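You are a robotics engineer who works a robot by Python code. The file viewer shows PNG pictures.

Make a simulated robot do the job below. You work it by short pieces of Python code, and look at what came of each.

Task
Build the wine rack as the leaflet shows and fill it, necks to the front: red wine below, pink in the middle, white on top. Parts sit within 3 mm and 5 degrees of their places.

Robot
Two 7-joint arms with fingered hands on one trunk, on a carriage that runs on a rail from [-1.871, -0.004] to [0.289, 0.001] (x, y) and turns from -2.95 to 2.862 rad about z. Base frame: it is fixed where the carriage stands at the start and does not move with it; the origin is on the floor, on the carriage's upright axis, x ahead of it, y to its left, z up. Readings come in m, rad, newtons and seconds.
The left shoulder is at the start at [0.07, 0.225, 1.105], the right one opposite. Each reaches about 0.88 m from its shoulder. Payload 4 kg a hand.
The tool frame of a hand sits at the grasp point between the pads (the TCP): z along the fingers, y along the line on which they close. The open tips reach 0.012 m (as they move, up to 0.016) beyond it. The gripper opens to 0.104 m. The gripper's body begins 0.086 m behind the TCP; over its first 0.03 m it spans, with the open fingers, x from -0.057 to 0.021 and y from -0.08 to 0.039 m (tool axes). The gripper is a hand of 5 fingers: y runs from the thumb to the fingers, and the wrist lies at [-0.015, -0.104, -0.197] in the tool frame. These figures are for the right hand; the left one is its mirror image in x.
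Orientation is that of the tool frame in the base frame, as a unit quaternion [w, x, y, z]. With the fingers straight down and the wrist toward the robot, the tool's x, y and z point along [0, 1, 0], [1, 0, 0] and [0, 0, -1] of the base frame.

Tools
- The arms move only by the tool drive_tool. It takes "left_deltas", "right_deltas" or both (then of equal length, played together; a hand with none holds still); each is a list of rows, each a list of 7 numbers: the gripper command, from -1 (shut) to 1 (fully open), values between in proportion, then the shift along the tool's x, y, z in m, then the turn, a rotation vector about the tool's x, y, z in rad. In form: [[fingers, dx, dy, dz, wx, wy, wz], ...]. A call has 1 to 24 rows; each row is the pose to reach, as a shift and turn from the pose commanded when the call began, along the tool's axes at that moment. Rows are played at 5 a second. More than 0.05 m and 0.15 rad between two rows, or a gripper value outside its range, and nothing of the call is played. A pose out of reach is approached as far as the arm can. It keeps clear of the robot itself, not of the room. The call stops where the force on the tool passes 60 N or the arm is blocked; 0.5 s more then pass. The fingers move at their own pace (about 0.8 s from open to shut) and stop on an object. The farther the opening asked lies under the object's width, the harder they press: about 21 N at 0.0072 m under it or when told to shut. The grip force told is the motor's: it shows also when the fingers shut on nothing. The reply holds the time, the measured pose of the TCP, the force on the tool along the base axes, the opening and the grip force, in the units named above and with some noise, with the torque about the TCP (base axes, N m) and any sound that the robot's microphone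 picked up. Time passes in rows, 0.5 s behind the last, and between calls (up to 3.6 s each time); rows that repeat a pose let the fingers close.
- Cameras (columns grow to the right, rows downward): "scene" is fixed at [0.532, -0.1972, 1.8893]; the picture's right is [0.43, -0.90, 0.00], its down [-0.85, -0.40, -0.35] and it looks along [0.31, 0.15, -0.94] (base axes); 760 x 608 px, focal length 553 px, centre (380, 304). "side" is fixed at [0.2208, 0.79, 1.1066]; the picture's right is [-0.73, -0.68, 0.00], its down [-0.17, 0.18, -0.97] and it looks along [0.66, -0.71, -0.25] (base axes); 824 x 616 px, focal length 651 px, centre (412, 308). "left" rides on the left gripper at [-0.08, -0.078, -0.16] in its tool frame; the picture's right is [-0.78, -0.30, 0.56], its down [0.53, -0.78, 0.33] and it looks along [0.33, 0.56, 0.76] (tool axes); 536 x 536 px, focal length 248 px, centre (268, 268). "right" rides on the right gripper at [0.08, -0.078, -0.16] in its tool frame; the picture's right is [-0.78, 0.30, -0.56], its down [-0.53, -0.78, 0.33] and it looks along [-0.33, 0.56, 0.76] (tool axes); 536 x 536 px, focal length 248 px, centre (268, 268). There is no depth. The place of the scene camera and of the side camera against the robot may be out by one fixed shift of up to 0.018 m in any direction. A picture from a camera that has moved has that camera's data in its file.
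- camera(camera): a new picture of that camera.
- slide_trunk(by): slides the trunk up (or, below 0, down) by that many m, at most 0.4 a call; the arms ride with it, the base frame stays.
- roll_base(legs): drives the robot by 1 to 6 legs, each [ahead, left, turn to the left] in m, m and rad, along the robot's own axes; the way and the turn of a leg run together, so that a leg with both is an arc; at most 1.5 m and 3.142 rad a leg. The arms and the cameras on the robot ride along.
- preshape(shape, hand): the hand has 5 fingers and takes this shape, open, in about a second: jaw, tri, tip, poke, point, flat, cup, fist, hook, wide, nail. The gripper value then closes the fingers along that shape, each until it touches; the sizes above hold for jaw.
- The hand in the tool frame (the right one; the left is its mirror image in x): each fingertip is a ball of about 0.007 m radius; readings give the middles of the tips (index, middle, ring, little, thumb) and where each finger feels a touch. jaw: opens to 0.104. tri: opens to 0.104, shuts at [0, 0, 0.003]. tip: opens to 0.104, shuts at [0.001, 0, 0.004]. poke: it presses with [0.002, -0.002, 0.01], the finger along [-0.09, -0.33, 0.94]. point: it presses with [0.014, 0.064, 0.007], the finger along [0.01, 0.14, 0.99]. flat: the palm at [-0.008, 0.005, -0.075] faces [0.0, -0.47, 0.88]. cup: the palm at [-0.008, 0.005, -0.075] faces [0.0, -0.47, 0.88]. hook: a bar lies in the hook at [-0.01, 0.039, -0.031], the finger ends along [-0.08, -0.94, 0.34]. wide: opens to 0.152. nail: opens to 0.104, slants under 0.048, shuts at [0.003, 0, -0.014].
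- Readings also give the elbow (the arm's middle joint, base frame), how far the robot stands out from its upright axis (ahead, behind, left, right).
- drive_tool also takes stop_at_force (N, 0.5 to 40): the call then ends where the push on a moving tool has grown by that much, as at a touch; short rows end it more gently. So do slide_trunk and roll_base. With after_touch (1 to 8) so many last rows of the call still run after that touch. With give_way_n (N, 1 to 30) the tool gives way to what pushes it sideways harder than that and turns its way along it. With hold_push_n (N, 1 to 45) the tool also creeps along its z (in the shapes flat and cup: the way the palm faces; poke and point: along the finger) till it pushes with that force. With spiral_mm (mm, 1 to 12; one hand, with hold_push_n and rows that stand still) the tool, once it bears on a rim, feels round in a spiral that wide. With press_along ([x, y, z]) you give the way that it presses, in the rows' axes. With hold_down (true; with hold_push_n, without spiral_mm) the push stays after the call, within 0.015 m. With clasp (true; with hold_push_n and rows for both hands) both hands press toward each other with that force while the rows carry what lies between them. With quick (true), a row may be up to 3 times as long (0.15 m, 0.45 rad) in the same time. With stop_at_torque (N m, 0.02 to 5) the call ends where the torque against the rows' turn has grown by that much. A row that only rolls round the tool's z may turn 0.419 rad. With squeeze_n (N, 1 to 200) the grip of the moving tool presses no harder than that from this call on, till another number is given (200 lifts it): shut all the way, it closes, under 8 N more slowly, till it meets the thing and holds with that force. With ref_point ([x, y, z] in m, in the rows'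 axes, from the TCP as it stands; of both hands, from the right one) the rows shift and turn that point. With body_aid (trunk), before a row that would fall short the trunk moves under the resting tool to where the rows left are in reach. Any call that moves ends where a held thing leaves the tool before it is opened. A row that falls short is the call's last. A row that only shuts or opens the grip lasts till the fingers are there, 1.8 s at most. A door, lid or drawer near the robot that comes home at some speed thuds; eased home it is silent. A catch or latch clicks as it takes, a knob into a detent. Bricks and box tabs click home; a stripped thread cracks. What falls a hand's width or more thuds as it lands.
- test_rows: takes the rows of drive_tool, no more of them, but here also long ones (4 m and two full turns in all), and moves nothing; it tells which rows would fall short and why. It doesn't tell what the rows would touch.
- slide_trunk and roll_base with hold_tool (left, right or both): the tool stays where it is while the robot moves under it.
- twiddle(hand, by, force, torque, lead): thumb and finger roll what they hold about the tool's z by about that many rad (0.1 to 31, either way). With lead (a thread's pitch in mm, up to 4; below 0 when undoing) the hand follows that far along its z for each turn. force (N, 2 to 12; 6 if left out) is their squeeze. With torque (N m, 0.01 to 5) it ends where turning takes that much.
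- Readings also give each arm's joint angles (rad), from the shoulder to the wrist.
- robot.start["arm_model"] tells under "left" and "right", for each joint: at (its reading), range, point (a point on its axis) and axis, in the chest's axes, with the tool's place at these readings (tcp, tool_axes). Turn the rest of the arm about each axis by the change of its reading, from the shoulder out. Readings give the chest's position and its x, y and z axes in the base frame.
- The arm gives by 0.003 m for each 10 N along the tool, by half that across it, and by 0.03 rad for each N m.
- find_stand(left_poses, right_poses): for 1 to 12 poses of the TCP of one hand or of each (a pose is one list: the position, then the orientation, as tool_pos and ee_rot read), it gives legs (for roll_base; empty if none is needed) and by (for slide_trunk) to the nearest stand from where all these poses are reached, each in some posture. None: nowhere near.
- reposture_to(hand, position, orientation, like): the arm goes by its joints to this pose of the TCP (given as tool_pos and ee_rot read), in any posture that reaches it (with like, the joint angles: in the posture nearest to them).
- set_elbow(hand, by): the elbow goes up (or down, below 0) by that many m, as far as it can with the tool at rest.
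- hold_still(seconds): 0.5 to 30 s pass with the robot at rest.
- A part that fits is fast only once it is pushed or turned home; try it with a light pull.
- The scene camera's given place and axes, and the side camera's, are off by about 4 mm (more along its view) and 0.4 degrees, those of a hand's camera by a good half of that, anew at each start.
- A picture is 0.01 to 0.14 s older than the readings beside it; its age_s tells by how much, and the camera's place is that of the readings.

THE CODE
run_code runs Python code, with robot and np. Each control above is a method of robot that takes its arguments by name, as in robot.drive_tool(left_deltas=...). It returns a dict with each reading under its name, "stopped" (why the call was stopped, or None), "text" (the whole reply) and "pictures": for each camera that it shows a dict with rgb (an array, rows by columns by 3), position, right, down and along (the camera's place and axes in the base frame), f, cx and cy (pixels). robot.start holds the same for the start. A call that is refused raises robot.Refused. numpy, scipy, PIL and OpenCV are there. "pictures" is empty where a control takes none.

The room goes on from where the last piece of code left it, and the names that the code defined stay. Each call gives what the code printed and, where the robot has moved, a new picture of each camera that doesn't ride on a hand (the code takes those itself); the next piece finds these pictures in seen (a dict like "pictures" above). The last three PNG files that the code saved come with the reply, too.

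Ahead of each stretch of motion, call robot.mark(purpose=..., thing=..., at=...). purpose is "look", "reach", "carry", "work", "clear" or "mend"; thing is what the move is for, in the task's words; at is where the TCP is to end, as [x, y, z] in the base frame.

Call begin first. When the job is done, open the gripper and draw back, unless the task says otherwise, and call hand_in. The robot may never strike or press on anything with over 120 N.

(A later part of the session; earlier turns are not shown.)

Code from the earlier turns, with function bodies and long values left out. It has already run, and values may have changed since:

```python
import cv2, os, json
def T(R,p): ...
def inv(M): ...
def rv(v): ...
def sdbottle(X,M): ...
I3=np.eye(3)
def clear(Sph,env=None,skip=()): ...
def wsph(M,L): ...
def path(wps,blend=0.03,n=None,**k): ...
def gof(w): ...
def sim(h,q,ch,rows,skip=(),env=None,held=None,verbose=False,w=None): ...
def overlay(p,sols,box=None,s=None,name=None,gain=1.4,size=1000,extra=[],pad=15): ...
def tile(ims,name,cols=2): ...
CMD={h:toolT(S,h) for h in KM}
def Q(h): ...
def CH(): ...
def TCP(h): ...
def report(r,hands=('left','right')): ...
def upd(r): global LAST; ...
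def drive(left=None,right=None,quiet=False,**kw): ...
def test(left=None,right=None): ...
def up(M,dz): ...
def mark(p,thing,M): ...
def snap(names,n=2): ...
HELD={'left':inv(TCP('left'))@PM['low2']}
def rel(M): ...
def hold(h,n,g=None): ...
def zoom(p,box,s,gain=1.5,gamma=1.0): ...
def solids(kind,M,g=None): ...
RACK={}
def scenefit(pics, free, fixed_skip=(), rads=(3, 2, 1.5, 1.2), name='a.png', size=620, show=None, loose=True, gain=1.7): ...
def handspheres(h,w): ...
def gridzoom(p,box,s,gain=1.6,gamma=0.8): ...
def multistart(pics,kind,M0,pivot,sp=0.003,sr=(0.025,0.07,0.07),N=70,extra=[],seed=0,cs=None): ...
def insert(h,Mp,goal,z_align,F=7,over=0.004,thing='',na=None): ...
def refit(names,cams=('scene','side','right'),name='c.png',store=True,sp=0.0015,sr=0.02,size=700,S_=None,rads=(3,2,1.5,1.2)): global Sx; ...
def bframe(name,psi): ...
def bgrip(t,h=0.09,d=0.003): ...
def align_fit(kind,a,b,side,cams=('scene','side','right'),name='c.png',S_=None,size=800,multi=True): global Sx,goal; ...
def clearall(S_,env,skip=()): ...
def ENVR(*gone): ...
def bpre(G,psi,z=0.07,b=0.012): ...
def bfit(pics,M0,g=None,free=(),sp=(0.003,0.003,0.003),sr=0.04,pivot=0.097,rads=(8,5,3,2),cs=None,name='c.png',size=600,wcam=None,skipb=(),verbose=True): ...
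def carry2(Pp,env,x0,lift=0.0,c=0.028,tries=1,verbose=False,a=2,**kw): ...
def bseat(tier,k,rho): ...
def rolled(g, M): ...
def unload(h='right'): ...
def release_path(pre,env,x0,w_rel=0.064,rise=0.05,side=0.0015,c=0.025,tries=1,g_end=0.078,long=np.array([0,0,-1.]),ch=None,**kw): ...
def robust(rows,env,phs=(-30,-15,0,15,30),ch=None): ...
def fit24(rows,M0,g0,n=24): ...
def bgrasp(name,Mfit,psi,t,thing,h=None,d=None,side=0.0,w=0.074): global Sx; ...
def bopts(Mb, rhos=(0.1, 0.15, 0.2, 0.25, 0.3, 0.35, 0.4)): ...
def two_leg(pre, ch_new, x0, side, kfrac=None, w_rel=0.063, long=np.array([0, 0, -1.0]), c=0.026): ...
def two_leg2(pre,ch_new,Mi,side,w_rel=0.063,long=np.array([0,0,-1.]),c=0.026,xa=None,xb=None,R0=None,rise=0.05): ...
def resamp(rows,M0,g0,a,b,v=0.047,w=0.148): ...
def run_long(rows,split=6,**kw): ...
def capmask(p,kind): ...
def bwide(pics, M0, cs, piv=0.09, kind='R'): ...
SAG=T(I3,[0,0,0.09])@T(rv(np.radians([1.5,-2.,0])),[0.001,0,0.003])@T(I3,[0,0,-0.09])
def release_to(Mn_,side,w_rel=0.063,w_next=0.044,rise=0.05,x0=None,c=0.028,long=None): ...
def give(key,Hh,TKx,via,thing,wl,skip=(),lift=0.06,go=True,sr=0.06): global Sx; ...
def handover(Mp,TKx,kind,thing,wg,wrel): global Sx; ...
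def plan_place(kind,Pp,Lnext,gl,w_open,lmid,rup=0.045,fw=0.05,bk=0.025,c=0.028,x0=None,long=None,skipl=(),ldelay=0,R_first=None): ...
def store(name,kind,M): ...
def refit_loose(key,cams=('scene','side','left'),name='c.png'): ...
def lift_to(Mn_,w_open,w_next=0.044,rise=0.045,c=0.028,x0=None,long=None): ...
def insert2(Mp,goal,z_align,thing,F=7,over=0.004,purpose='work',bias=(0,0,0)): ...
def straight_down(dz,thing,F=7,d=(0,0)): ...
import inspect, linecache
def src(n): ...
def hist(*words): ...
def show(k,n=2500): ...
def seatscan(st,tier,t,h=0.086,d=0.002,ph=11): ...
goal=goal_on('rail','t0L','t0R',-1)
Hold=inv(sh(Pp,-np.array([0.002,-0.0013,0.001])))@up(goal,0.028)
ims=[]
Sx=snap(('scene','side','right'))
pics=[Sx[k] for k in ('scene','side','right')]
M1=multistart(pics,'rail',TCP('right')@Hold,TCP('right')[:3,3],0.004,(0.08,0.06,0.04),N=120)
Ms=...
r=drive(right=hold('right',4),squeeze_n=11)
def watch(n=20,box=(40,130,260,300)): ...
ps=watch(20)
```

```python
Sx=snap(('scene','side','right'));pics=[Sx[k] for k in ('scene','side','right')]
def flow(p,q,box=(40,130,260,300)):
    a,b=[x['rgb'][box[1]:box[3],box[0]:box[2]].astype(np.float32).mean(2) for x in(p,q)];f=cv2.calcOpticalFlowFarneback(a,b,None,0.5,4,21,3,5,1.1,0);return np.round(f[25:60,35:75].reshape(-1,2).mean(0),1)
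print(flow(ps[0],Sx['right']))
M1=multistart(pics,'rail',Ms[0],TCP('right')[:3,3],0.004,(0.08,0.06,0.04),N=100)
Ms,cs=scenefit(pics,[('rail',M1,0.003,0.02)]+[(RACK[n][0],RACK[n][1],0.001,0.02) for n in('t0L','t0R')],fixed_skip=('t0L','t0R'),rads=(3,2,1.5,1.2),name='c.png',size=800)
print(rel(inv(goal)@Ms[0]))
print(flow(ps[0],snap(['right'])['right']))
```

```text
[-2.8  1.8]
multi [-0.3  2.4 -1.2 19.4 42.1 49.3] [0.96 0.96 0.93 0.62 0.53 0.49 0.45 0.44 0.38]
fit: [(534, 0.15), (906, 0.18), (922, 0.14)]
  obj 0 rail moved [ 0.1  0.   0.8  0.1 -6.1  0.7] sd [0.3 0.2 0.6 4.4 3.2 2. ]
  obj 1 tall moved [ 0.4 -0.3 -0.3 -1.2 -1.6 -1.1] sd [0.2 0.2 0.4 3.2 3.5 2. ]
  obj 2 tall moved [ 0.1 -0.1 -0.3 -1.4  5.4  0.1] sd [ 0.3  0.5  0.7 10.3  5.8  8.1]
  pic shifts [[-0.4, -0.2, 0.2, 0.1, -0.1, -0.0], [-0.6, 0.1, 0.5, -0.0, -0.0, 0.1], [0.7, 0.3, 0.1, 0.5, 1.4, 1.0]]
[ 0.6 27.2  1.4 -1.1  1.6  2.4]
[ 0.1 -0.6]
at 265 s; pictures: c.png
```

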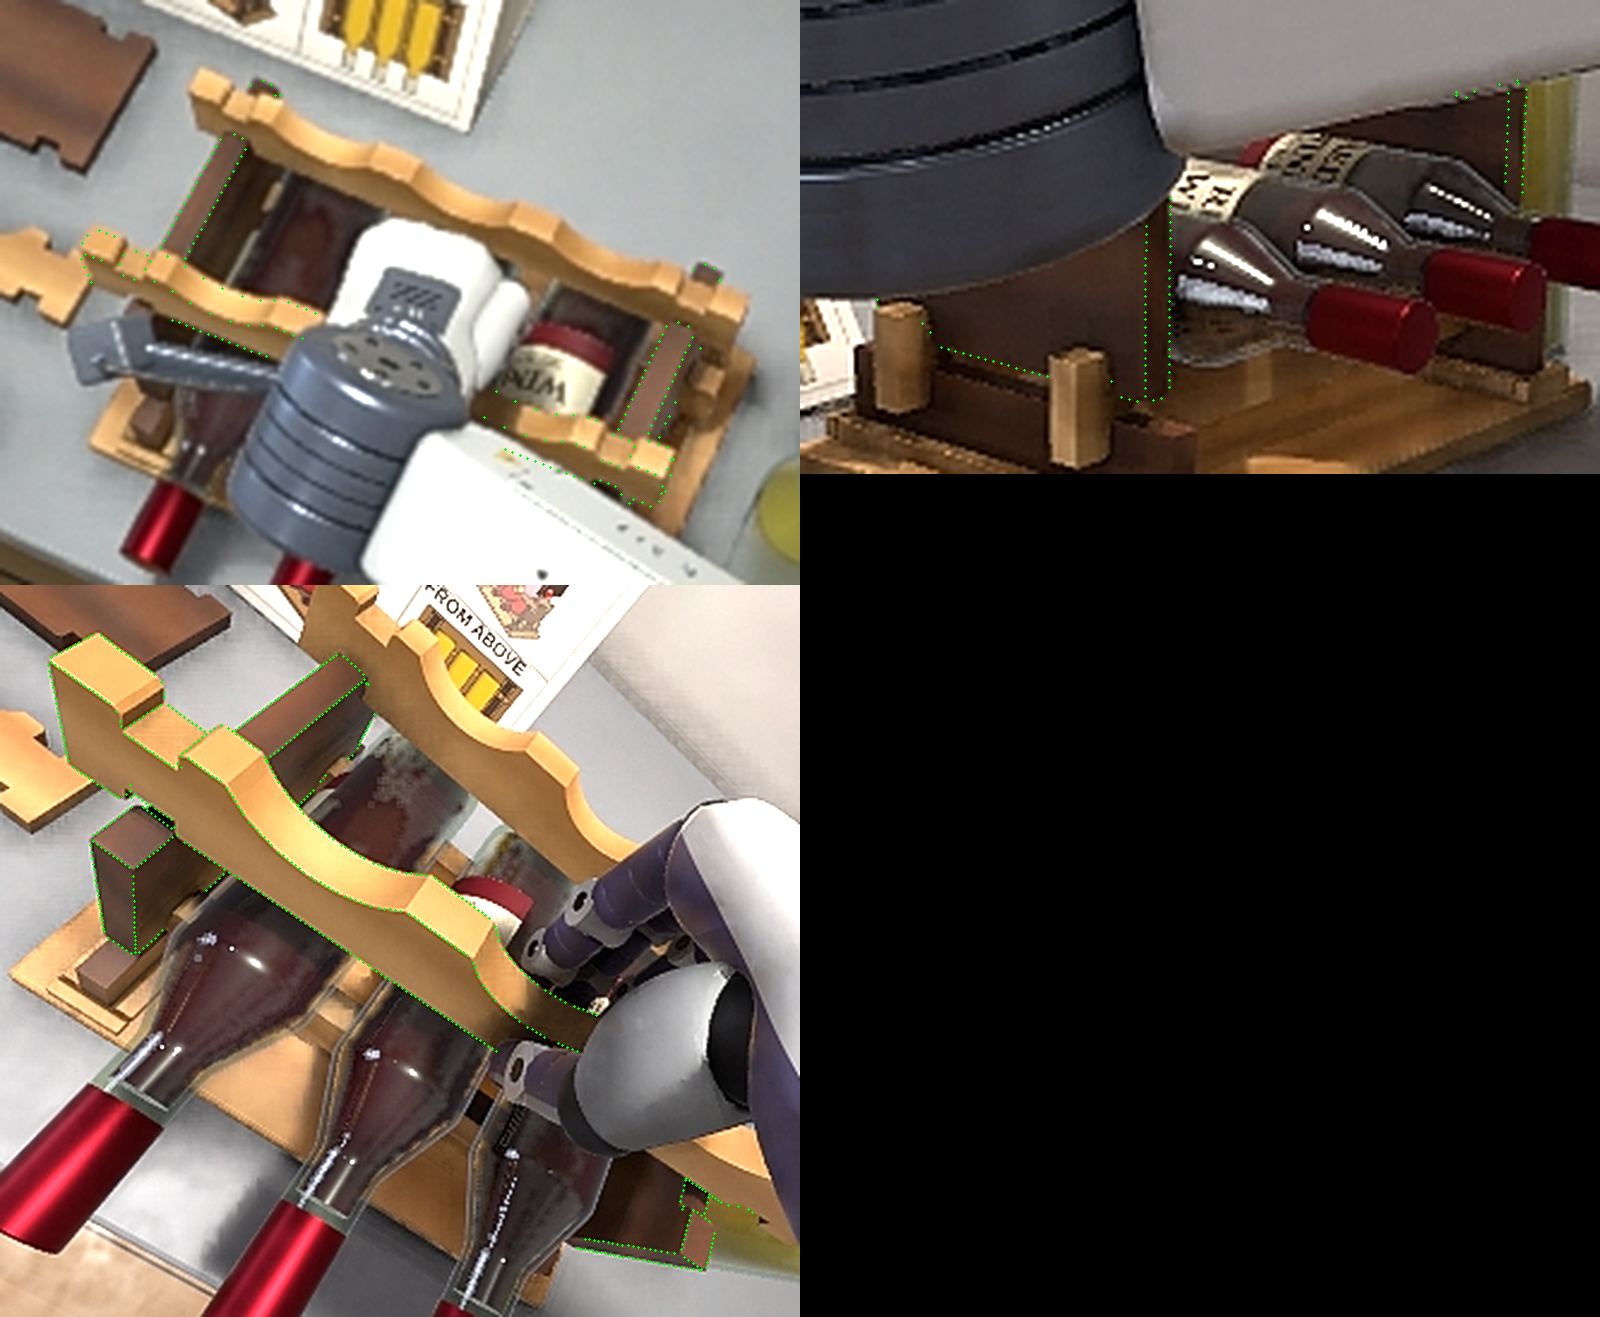

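```python
import time
ps=[]
for i in range(12):
    time.sleep(0.27);ps.append(snap(['right'],n=1)['right'])
Mlast=Ms[0];cR=cs[2];outs=[]
import io,contextlib
for p in ps:
    with contextlib.redirect_stdout(io.StringIO()):
        M1=multistart([p],'rail',Mlast,TCP('right')[:3,3],0.002,(0.04,0.05,0.02),N=24,cs=[dict(cR,rgb=p['rgb'])])
    outs.append(M1);print(rel(inv(goal)@M1))
tile([overlay(dict(cR,rgb=p['rgb']),solids('rail',M),size=400) for p,M in zip(ps,outs)],'c.png',cols=4)
```

```text
[ 0.9 27.1  1.8 -1.4  1.2  2.2]
[ 0.9 27.1  1.8 -1.4  1.2  2.2]
[ 0.9 27.1  1.8 -1.4  1.2  2.2]
[ 0.9 27.   1.5 -1.3  1.5  2.2]
[ 0.9 27.   1.5 -1.3  1.5  2.2]
[ 0.9 27.   1.5 -1.3  1.5  2.2]
[ 0.9 27.   1.5 -1.3  1.5  2.2]
[ 0.9 27.   1.5 -1.3  1.5  2.2]
[ 0.9 27.   1.5 -1.3  1.5  2.2]
[ 0.9 27.   1.5 -1.3  1.5  2.2]
[ 0.9 27.   1.5 -1.3  1.5  2.2]
[ 0.9 27.   1.5 -1.3  1.5  2.2]
at 270 s; pictures: c.png
```

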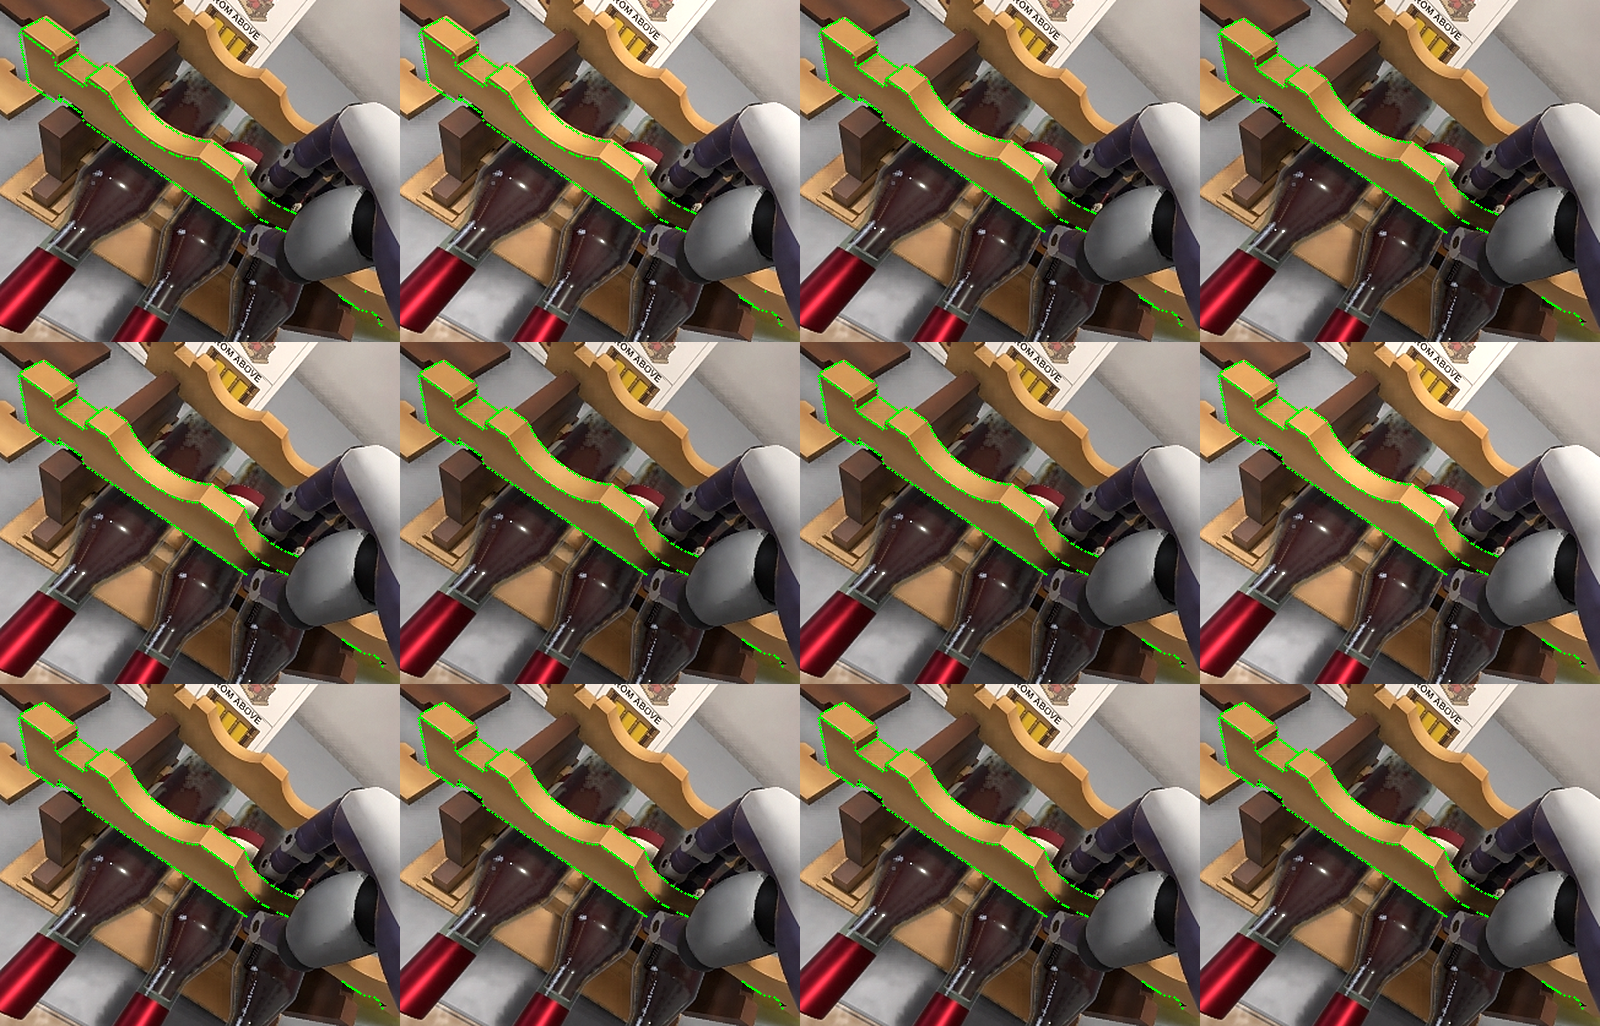

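```python
HELD['right']=inv(TCP('right'))@outs[-1]
Mp,g2,Ms,cs=align_fit('rail','t0L','t0R',-1,multi=False)
e=rel(inv(outs[-1])@Mp);print(e)
```

```text
fit: [(539, 0.14), (910, 0.18), (930, 0.14)]
  obj 0 rail moved [-0.   0.6  0.1 -6.1 -0.4 -6.7] sd [0.2 0.2 0.4 3.1 3.1 1.5]
  obj 1 tall moved [ 0.4 -0.3 -0.3 -1.3 -1.7 -0.9] sd [0.2 0.2 0.4 3.3 3.5 2. ]
  obj 2 tall moved [ 0.1 -0.1 -0.2 -0.9  4.7  0.6] sd [ 0.3  0.5  0.7 10.3  5.8  7.8]
  pic shifts [[-0.4, -0.2, 0.2, 0.1, -0.1, -0.1], [-0.6, 0.1, 0.5, 0.0, -0.0, 0.1], [0.7, 0.3, 0.1, 0.4, 1.2, 1.1]]
  t0L vs stored [ 0.4 -0.3  0.3 -0.1 -0.1  0.1]
  t0R vs stored [ 0.1 -0.3  0.1 -0.1  0.  -0.3]
  goal moved [ 0.2 -0.2 -0.3  0.  -0.   0. ]  part vs new goal [ 0.1 27.3  1.8 -1.3  1.1  2.6]
  notch offset at t0L [-4.5 -0.8 21.9]
  notch offset at t0R [ 0.2 -1.1 32.7]
[-0.6  0.1  0.  -0.  -0.4  0.3]
at 273 s; pictures: c.png
```

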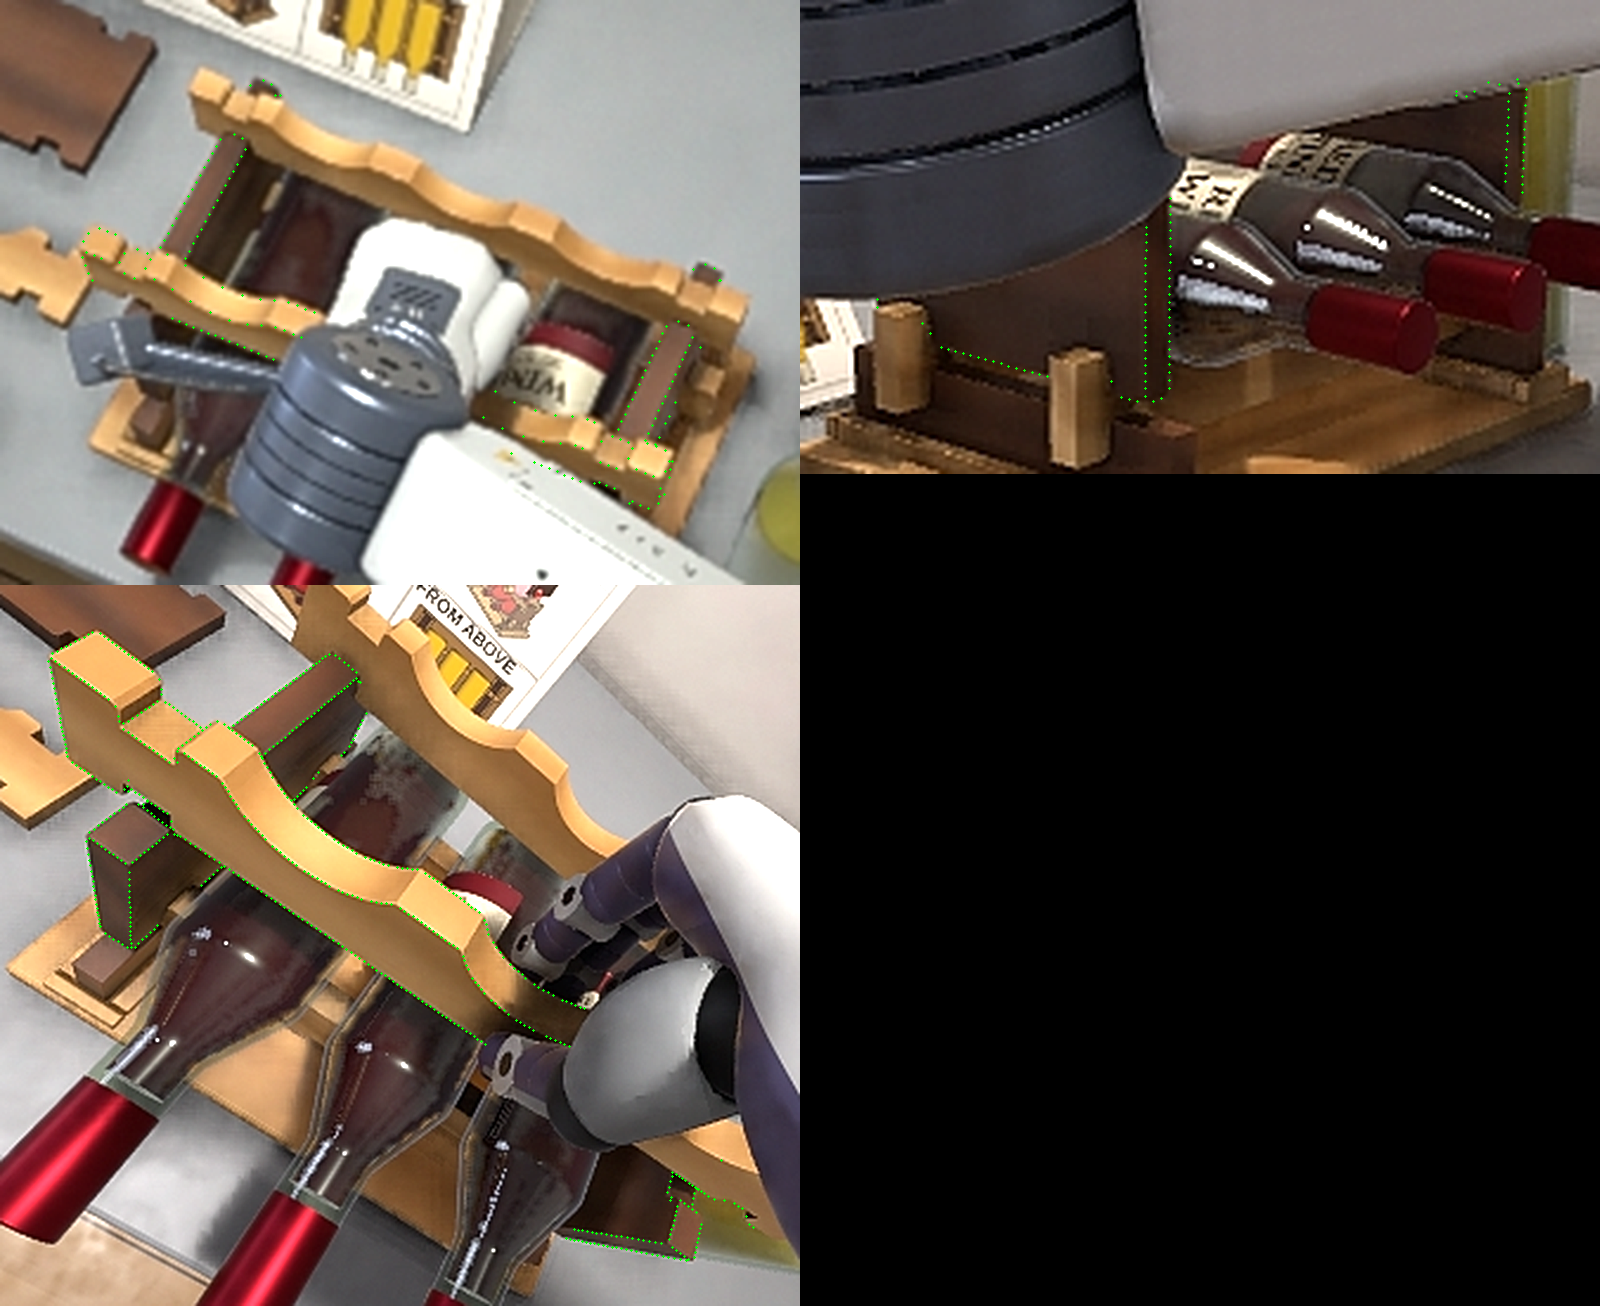

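```python
goal=g2
Mm=goal@T(rv(np.radians([-1.3,1.3,2.45])),np.array([0.3,27.3,1.8])*1e-3);HELD['right']=inv(TCP('right'))@Mm
r=insert('right',Mm,goal,0.021,F=6,over=0.004,thing='front rail of the middle tier',na=3)
Sx=snap(('scene','side','right'));pics=[Sx[k] for k in ('scene','side','right')]
M1=multistart(pics,'rail',TCP('right')@HELD['right'],TCP('right')[:3,3],0.003,(0.04,0.04,0.04),N=60);HELD['right']=inv(TCP('right'))@M1
Mp,g2,Ms,cs=align_fit('rail','t0L','t0R',-1,multi=False,S_=Sx)
```

```text
t 275.0 stopped: None | base [0.2825, 0.0009, 0.038] z 1.1127
  * right_touch : [[0.0069, 0.0039, 0.005], [-0.0093, 0.0019, 0.0034], [-0.0275, -0.0001, 0.0005], None, [-0.0003, -0.01, 0.0025]]
  * right joints allow a turn about the tool's z of : [2.094, -3.665]
  right [0.8467, -0.0101, 0.9146] err [-1.5  1.1  2.1 -3.8 -2.9  5.3] F [-0.6, -0.1, 5.3] Tq [0.0, 0.03, 0.0] open 0.0044 grip 10.9 
     q [ 1.69  0.52 -1.72  1.9   0.98 -1.24  1.46] elb [0.6702, -0.3618, 1.1458] sw 8
went down 28.7 of 27.5
multi [-0.8 -1.5  0.7  0.7 -4.8 -2.5] [0.9  0.9  0.9  0.9  0.9  0.86 0.59 0.51 0.44]
fit: [(569, 0.14), (941, 0.18), (922, 0.14)]
  obj 0 rail moved [ 0.2  0.3  0.6 -0.2 -1.7 -1.3] sd [0.2 0.2 0.3 2.9 3.2 1.6]
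  obj 1 tall moved [ 0.4 -0.2 -0.5 -0.7 -2.1 -1.6] sd [0.2 0.2 0.4 3.3 3.  1.7]
  obj 2 tall moved [-0.   0.1 -0.1  1.5  5.5 -0.8] sd [0.3 0.5 0.7 9.9 5.4 7.5]
  pic shifts [[-0.3, -0.3, 0.2, 0.1, -0.1, -0.1], [-0.6, 0.1, 0.6, 0.1, -0.0, 0.1], [0.7, 0.5, 0.1, 1.0, 0.6, -0.6]]
  t0L vs stored [ 0.4 -0.5  0.2 -0.  -0.1  0.1]
  t0R vs stored [-0.  -0.1 -0.1  0.1 -0.  -0.3]
  goal moved [-0.2 -0.   0.   0.  -0.   0. ]  part vs new goal [ 0.2  0.1 -0.1  0.4 -0.   0.1]
  notch offset at t0L [0.3 0.1 0.1]
  notch offset at t0R [ 0.1 -0.5  0.2]
at 275 s; pictures: scene, side, c.png
```

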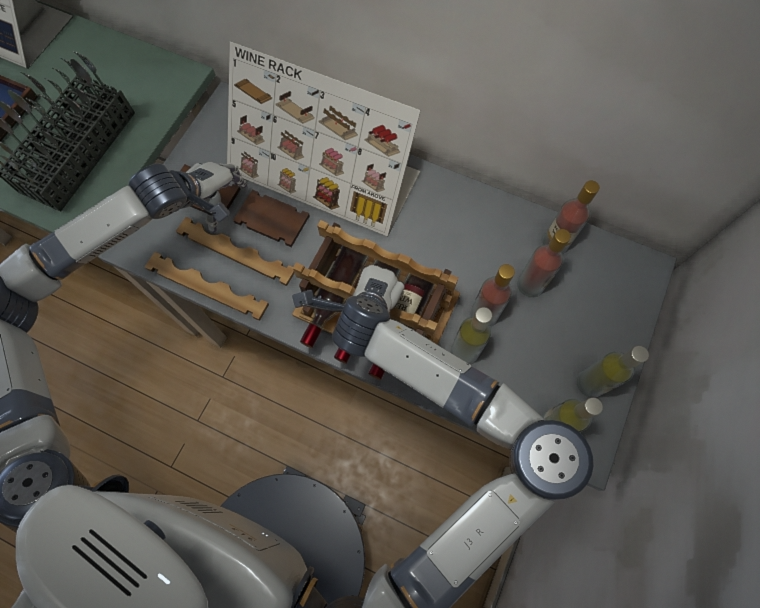

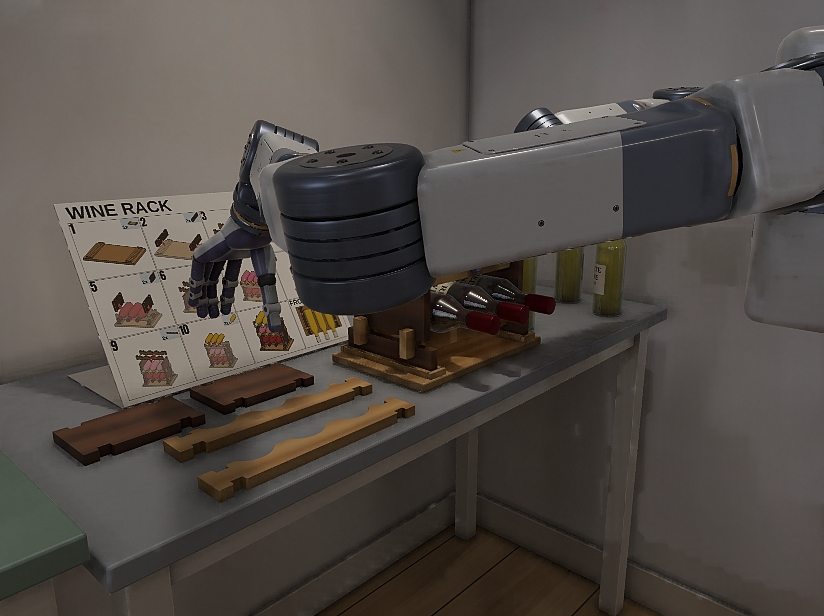

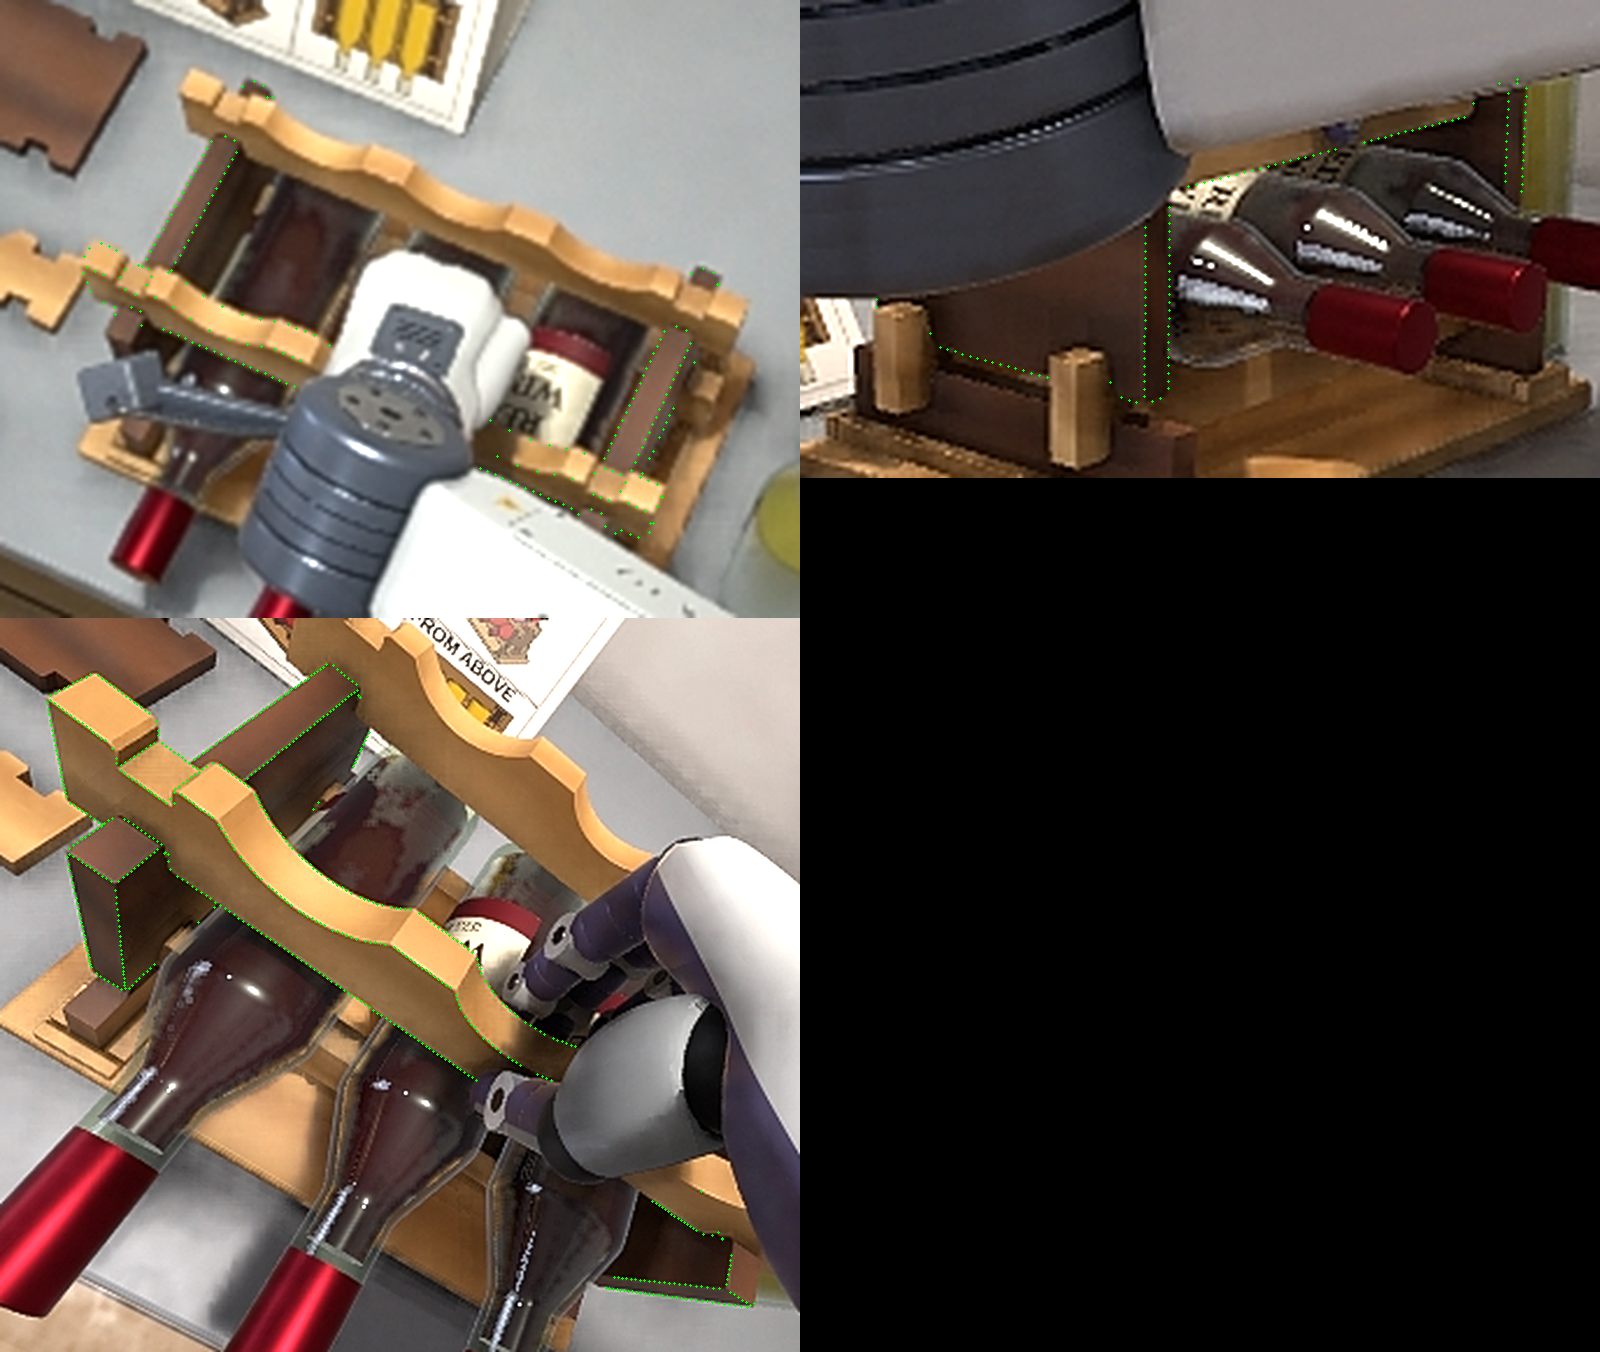

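```python
store('r1F','rail',Mp)
for t in (0.68,0.78,0.9):
  for h,d in ((0.086,0.002),(0.082,0.002),(0.086,0.0)):
    M=bseat(1,-1,0.26)@bgrip(t,h,d);Hs=wsph(M,handspheres('right',0.055));dd=clearall(Hs,ENVR());Ho=wsph(M@T(I3,[0,0.0015,0]),handspheres('right',0.063));d2=clearall(Ho,ENVR())
    own=sdbottle(wsph(bgrip(t,h,d),handspheres('right',0.074))[50:,:3],np.eye(4))-handspheres('right',0.074)[50:,3]
    print(t,h,d,'shut f %.1f th %.1f rest %.1f open f %.1f th %.1f own palm %.1f'%(dd[:40].min()*1e3,dd[40:50].min()*1e3,dd[50:].min()*1e3,d2[:40].min()*1e3,d2[40:50].min()*1e3,own.min()*1e3),clear(Hs,ENVR())[1:])
TB=0.76;psi=0.68;G=bframe('P2',psi)@bgrip(TB,0.086,0.002);pre=bpre(G,psi,0.08)
print(clear(wsph(pre,handspheres('right',0.078))),clear(wsph(G,handspheres('right',0.074)),None,('P2',)))
rr=lift_to(pre,0.036,w_next=0.078,x0=[0,-0.05,0.2,-0.02,-0.05,0.2,0,0,0,0,0],long=None)
o=sim('right',Q('right'),CH(),rr,env=ENVR());print([int(clearall(a[1][:69],ENVR()).min()*1000) for a in o],[int(clearall(a[1][69:],ENVR()).min()*1000) for a in o]);robust(rr,ENVR())
og=sim('right',o[-1][0],CH(),path([(pre,gof(0.078)),(G,gof(0.074))],n=5),skip=('P2',))
```

```text
0.68 0.086 0.002 shut f 10.1 th 30.4 rest 53.3 open f 9.4 th 30.7 own palm 16.7 ('r1F', 4)
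0.68 0.082 0.002 shut f 12.6 th 33.3 rest 52.7 open f 12.0 th 33.5 own palm 16.7 ('r1F', 4)
0.68 0.086 0.0 shut f 11.6 th 31.8 rest 55.2 open f 11.0 th 32.1 own palm 18.6 ('r1F', 3)
0.78 0.086 0.002 shut f 7.8 th 29.8 rest 49.0 open f 7.1 th 30.2 own palm 10.9 ('r1F', 4)
0.78 0.082 0.002 shut f 10.3 th 32.7 rest 48.0 open f 9.7 th 33.0 own palm 10.9 ('r1F', 4)
0.78 0.086 0.0 shut f 9.4 th 31.3 rest 50.9 open f 8.7 th 31.6 own palm 12.8 ('r1F', 4)
0.9 0.086 0.002 shut f 5.1 th 29.0 rest 43.9 open f 4.4 th 29.2 own palm 3.6 ('r1F', 4)
0.9 0.082 0.002 shut f 6.8 th 31.2 rest 42.4 open f 6.2 th 31.4 own palm 3.4 ('r1F', 5)
0.9 0.086 0.0 shut f 6.7 th 30.6 rest 45.7 open f 6.0 th 30.9 own palm 5.5 ('r1F', 4)
(0.012415188558609826, 'P2', 10) (0.014996881576081242, 'P1', 68)
open clear (0.008964914205869461, 'r1F', 40) (0.008870206889887152, 'r1F', 40)
opt cost 0.877 minclear 0.011 [-0.052  0.083  0.03   0.031 -0.18   0.235 -0.042  0.026 -0.019 -0.001 -0.   ]
right n 17 err 0.0000 lim 0.61 | hand 0.009 r1F s40 r3 | arm 0.040 wallR s4 r12 | q [ 1.44  0.85 -1.56  1.35  0.69 -0.78  2.11] elb [ 0.61 -0.46  1.08]
[8, 8, 8, 8, 13, 28, 45, 56, 33, 31, 44, 35, 33, 24, 27, 19, 12] [130, 130, 130, 136, 148, 134, 110, 89, 71, 57, 47, 41, 40, 44, 53, 48, 41]
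robust ['-30: 0.030 W3 r16', '-15: 0.032 W3 r16', '0: 0.040 wallR r12', '15: 0.049 wallR r12', '30: 0.071 W3 r16']
right n 5 err 0.0000 lim 0.77 | hand 0.015 P1 s68 r4 | arm 0.021 W3 s7 r4 | q [ 1.31  0.77 -1.57  1.23  0.54 -0.67  2.23] elb [ 0.62 -0.44  1.05]
at 275 s; pictures: none, as the robot has not moved
```

```python
TB,HB,DB=0.73,0.085,0.001;psi=0.68;G=bframe('P2',psi)@bgrip(TB,HB,DB);pre=bpre(G,psi,0.08)
rr=lift_to(pre,0.036,w_next=0.078,x0=[-0.052,0.083,0.05,0.031,-0.18,0.235,-0.042,0.026,-0.019,0,0],long=None,c=0.03)
o=sim('right',Q('right'),CH(),rr,env=ENVR());hc=[int(clearall(a[1][:69],ENVR()).min()*1000) for a in o];ac=[int(clearall(a[1][69:],ENVR()).min()*1000) for a in o];print(hc,ac);robust(rr,ENVR())
og=sim('right',o[-1][0],CH(),path([(pre,gof(0.078)),(G,gof(0.074))],n=5),skip=('P2',))
t_=test(right=rr)
assert min(hc[5:-2])>=20 and min(ac)>=30 and 'every row' in t_['text']
mark('reach','first pink wine bottle',G)
r=drive(right=rr,squeeze_n=200);HELD.pop('right',None)
Sx=snap(['scene','side','right'])
M2,_=bfit([Sx['scene'],Sx['right']],bframe('P2',psi),sp=(0.003,0.003,0.0015),sr=0.003,skipb=('P2',),rads=(6,4,2))
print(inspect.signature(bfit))
```

```text
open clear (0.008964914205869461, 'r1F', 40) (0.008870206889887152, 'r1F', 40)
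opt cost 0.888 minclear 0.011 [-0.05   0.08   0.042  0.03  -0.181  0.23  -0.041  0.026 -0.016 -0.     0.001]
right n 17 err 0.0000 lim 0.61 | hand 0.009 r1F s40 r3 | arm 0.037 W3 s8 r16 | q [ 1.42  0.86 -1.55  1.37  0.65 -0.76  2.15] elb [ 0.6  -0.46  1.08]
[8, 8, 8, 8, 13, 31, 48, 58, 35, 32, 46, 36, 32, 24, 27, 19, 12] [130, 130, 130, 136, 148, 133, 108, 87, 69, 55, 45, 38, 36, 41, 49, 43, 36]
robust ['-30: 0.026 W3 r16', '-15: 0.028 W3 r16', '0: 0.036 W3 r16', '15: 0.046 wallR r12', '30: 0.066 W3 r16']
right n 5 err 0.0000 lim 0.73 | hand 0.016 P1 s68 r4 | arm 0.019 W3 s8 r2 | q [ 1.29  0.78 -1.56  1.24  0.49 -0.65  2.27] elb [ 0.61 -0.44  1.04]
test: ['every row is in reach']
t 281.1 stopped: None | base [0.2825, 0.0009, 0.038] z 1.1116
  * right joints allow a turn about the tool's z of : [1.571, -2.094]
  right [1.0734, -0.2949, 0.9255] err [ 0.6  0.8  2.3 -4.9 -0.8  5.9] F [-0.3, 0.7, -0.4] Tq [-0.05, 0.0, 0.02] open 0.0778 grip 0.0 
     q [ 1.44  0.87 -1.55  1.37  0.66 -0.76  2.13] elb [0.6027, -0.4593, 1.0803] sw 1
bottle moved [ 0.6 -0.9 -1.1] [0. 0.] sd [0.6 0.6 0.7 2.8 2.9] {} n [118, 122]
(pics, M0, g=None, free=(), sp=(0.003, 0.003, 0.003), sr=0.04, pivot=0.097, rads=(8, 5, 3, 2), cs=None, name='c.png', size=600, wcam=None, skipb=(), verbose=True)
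at 281 s; pictures: scene, side, c.png
```

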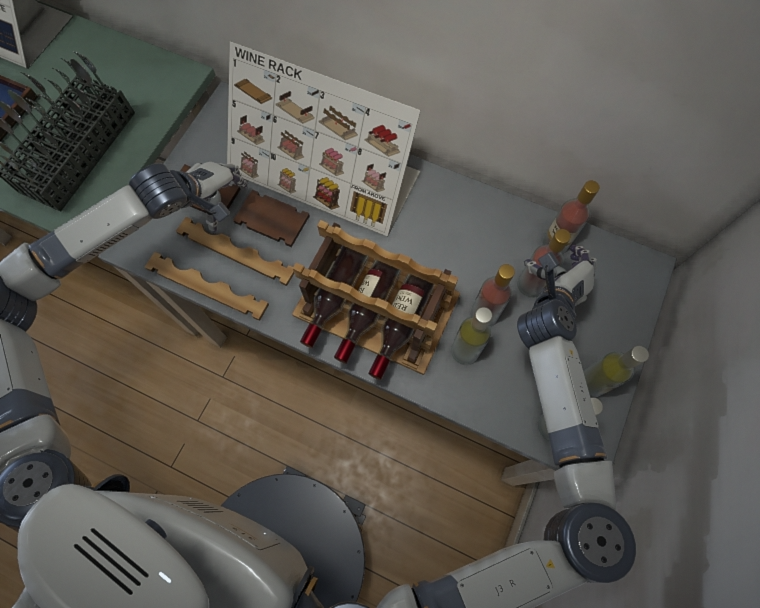

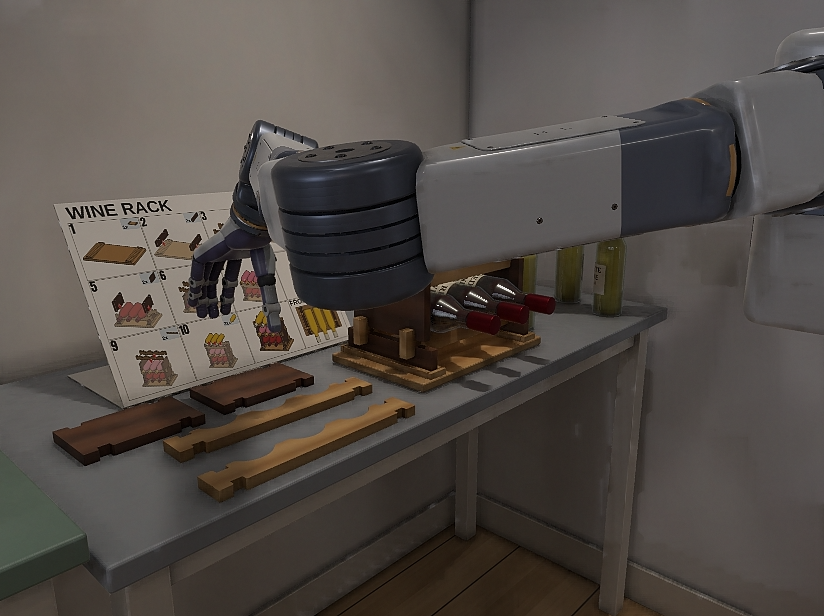

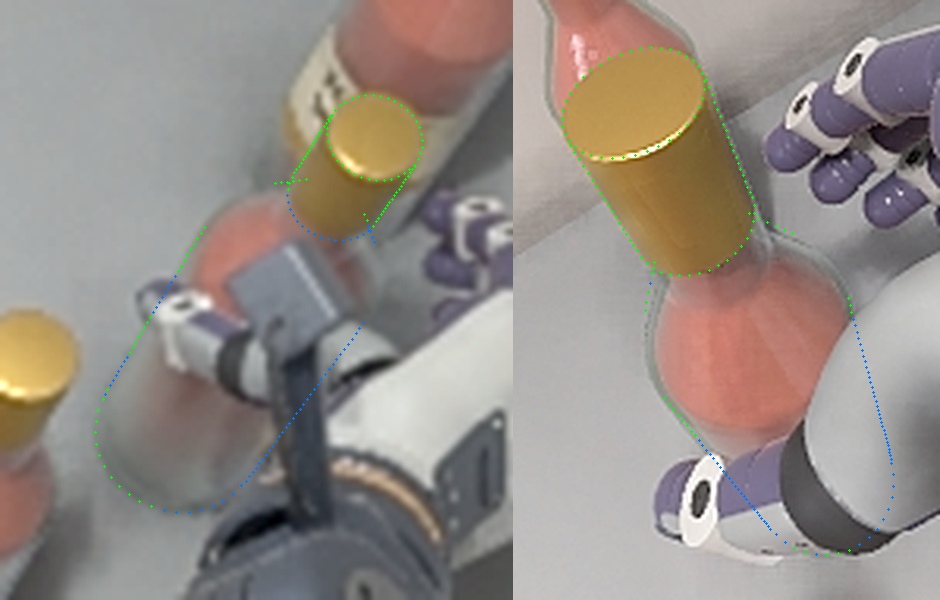

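```python
Ms,cs=refit(('r1B','r1F','t0R','t0L'),cams=('scene','side'),name='d.png',size=700,S_=Sx)
r=bgrasp('P2',M2,psi,TB,'first pink wine bottle',h=HB,d=DB,side=-0.001)
goal=bseat(1,-1,0.26);Pp=up(goal,0.038)@inv(HELD['right']@SAG)
rc,oc=carry2(Pp,ENVR(),[0.0,-0.03,0.2,0.05,0.0,0.25,0,0,0,0.03,-0.02],lift=0.05,verbose=True);print(len(rc));robust(rc,ENVR())
```

```text
fit: [(778, 0.13), (966, 0.18)]
  obj 0 rail moved [-0.  -0.1  0.2  4.8  0.9 -0.2] sd [ 0.6  0.6  1.3 14.2 10.2  6.3]
  obj 1 rail moved [-0.4  0.1 -0.1  1.4  9.2 -0.1] sd [0.3 0.6 0.4 5.5 9.2 3. ]
  obj 2 tall moved [-0.3  0.1  0.1  3.6  4.5 -0.9] sd [ 0.5  0.4  1.   7.9 11.8  6.7]
  obj 3 tall moved [ 0.6  0.1 -0.4 -1.8 -0.8 -1.2] sd [0.4 0.4 0.6 9.9 8.9 5.4]
  pic shifts [[-0.1, -0.2, 0.3, 0.0, -0.0, 0.2], [-0.5, -0.0, 0.5, 0.2, -0.1, 0.0]]
r1B vs stored [ 0.1  0.2  0.  -0.1 -0.  -0.3] vs nominal [ 0.5  1.1  0.7  0.1  0.2 -0.4]
r1F vs stored [-0.1 -0.1  0.4 -0.5 -0.  -0.1] vs nominal [-0.3  1.1  0.9 -0.2  0.  -0. ]
t0R vs stored [-0.3  0.1 -0.1  0.2 -0.1 -0.3] vs nominal [-0.5  1.6 -0.5 -0.  -0.2  0.3]
t0L vs stored [ 0.6 -0.4 -0.1 -0.1 -0.1  0. ] vs nominal [-0.6  1.2 -0.3  0.1  0.   0.1]
right n 5 err 0.0000 lim 0.73 | hand 0.015 P1 s68 r4 | arm 0.019 W3 s8 r2 | q [ 1.29  0.78 -1.56  1.23  0.5  -0.65  2.28] elb [ 0.61 -0.44  1.04]
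t 285.1 stopped: None | base [0.2826, 0.0009, 0.038] z 1.1116
  * left_mean force : [0.04, 0.02, -0.08]
  * right_mean force : [0.54, -0.03, -0.15]
  * right_touch : [[0.0043, 0.0301, 0.0028], [-0.0115, 0.0313, 0.0045], [-0.0257, 0.0273, 0.0025], None, [0.0007, -0.0284, 0.0031]]
  * right joints allow a turn about the tool's z of : [1.571, -1.745]
  right [1.0818, -0.2871, 0.8436] err [ -0.3   1.1   2.  -11.1   0.4   4.7] F [0.7, 0.3, -0.5] Tq [-0.07, 0.01, 0.06] open 0.0503 grip 21.1 
     q [ 1.29  0.78 -1.55  1.25  0.49 -0.66  2.26] elb [0.6139, -0.4402, 1.039] sw 2
off [-0.7  0.6  0.4 -7.7  1.   0.6] grip ok True
bottle moved [-1.3 -0.6 -0.4] [-0.3  0.3] sd [0.7 1.  0.2 8.2 5.8] {} n [143, 127]
opt cost 1.281 minclear 0.024 [ 0.088 -0.016  0.122  0.076  0.032  0.065  0.005 -0.037 -0.014  0.043 -0.017]
0 [ 1.0821 -0.2882  0.8564] [ 1.31  0.79 -1.55  1.26  0.53 -0.67  2.25] [ 0.6121 -0.4409  1.0465] 0.000 (0.021860670518628562, 'W1', 64) (0.020676575434176538, 'W3', 8)
1 [ 1.0823 -0.2874  0.8858] [ 1.36  0.81 -1.55  1.29  0.59 -0.71  2.19] [ 0.6115 -0.4453  1.0609] 0.000 (0.022253334900455148, 'W1', 64) (0.025466545027119432, 'W3', 8)
2 [ 1.0843 -0.2791  0.914 ] [ 1.44  0.81 -1.59  1.3   0.66 -0.71  2.02] [ 0.6152 -0.4446  1.0797] 0.000 (0.0288033449480875, 'W1', 64) (0.041342498907152685, 'W3', 8)
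3 [ 1.0852 -0.2696  0.934 ] [ 1.51  0.8  -1.63  1.3   0.73 -0.71  1.85] [ 0.6189 -0.4421  1.0949] 0.000 (0.030271100632850732, 'P1', 62) (0.05652004439479957, 'W3', 7)
4 [ 1.0847 -0.2589  0.9521] [ 1.57  0.78 -1.66  1.3   0.8  -0.7   1.68] [ 0.622  -0.439   1.1094] 0.000 (0.03302159088778663, 'P1', 62) (0.07188370478307606, 'W3', 7)
5 [ 1.0823 -0.2471  0.9678] [ 1.62  0.77 -1.7   1.3   0.87 -0.69  1.51] [ 0.6244 -0.4358  1.1227] 0.000 (0.03331062714348975, 'P1', 46) (0.08621952833988862, 'wallR', 4)
6 [ 1.0782 -0.2345  0.9812] [ 1.67  0.76 -1.72  1.31  0.94 -0.68  1.35] [ 0.6261 -0.4327  1.1348] 0.000 (0.030102508281070885, 'P1', 45) (0.08933213366921973, 'wallR', 4)
7 [ 1.0724 -0.2212  0.9923] [ 1.71  0.75 -1.75  1.32  1.01 -0.67  1.18] [ 0.6272 -0.4297  1.1456] 0.000 (0.02824338279057541, 'P1', 44) (0.09226257016075652, 'wallR', 4)
8 [ 1.0648 -0.2075  1.0011] [ 1.75  0.74 -1.77  1.34  1.08 -0.66  1.02] [ 0.6277 -0.4273  1.1551] 0.000 (0.026629818419441703, 'P1', 43) (0.09469813435503778, 'wallR', 4)
9 [ 1.0555 -0.1937  1.0075] [ 1.78  0.73 -1.79  1.36  1.14 -0.66  0.87] [ 0.6276 -0.4256  1.1632] 0.000 (0.02405287768826342, 'P1', 42) (0.0964177299090901, 'wallR', 4)
10 [ 1.0447 -0.18    1.0119] [ 1.81  0.73 -1.8   1.39  1.19 -0.65  0.72] [ 0.627  -0.4245  1.17  ] 0.000 (0.023742969540127418, 'P1', 42) (0.09754972436297556, 'wallR', 4)
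11 [ 1.0328 -0.1667  1.0146] [ 1.83  0.73 -1.82  1.43  1.24 -0.65  0.57] [ 0.6262 -0.4238  1.1759] 0.000 (0.02635225283947676, 'P1', 42) (0.09822283914828851, 'wallR', 4)
12 [ 1.0197 -0.1541  1.0157] [ 1.85  0.72 -1.83  1.47  1.28 -0.65  0.43] [ 0.625  -0.4237  1.1809] 0.000 (0.030999632014811443, 'P1', 41) (0.09830361756631219, 'wallR', 4)
13 [ 1.0057 -0.1422  1.0154] [ 1.87  0.73 -1.84  1.51  1.32 -0.65  0.3 ] [ 0.6236 -0.4241  1.1851] 0.000 (0.03692392061286803, 'P1', 41) (0.09793547097963569, 'wallR', 4)
14 [ 0.9911 -0.1312  1.0143] [ 1.89  0.73 -1.85  1.56  1.35 -0.66  0.17] [ 0.6222 -0.4245  1.189 ] 0.000 (0.04233236801767715, 'P1', 70) (0.09751868611041654, 'wallR', 4)
15 [ 0.976  -0.1212  1.0122] [ 1.9   0.73 -1.85  1.6   1.37 -0.66  0.05] [ 0.6206 -0.4251  1.1925] 0.000 (0.045885838373064536, 'P1', 69) (0.09685159686990714, 'wallR', 4)
16 [ 0.9606 -0.1122  1.0097] [ 1.92  0.73 -1.86  1.65  1.39 -0.67 -0.07] [ 0.619  -0.4258  1.1959] 0.000 (0.04560842415569179, 'r1B', 71) (0.09617205375120881, 'wallR', 4)
17 [ 0.9451 -0.1039  1.0068] [ 1.93  0.73 -1.87  1.71  1.4  -0.68 -0.18] [ 0.6175 -0.4263  1.1994] 0.000 (0.039628721055547086, 'r1B', 71) (0.09573251618064334, 'wallR', 4)
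18 [ 0.9293 -0.097   1.0035] [ 1.95  0.73 -1.89  1.76  1.4  -0.69 -0.28] [ 0.6158 -0.4267  1.203 ] 0.000 (0.035773427134599384, 'r1B', 70) (0.09526769769212413, 'wallR', 4)
19 [ 0.9136 -0.0905  1.0002] [ 1.96  0.73 -1.9   1.81  1.4  -0.71 -0.38] [ 0.6144 -0.4267  1.207 ] 0.000 (0.03228332095682329, 'r1B', 70) (0.09530940836750575, 'wallR', 4)
20 [ 0.8979 -0.0854  0.9968] [ 1.98  0.73 -1.91  1.87  1.39 -0.73 -0.47] [ 0.6129 -0.4265  1.2113] 0.000 (0.030471257222229455, 'r1B', 70) (0.09547031780550148, 'wallR', 4)
21 [ 0.8875 -0.0821  0.9945] [ 1.99  0.73 -1.93  1.91  1.38 -0.74 -0.53] [ 0.6121 -0.426   1.2144] 0.000 (0.027351936840917603, 'r1F', 74) (0.09597503366142253, 'wallR', 4)
22 [ 0.8823 -0.0805  0.9934] [ 2.    0.73 -1.93  1.92  1.37 -0.74 -0.56] [ 0.6117 -0.4256  1.216 ] 0.000 (0.025568489813346928, 'r1F', 74) (0.09637421040022305, 'wallR', 4)
right n 23 err 0.0000 lim 0.59 | hand 0.022 W1 s64 r0 | arm 0.021 W3 s8 r0 | q [ 2.    0.73 -1.93  1.92  1.37 -0.74 -0.56] elb [ 0.61 -0.43  1.22]
23
robust ['-30: 0.029 W3 r1', '-15: 0.023 W3 r1', '0: 0.021 W3 r0', '15: 0.024 W3 r0', '30: 0.034 W3 r0']
at 285 s; pictures: scene, side, d.png, c.png
```

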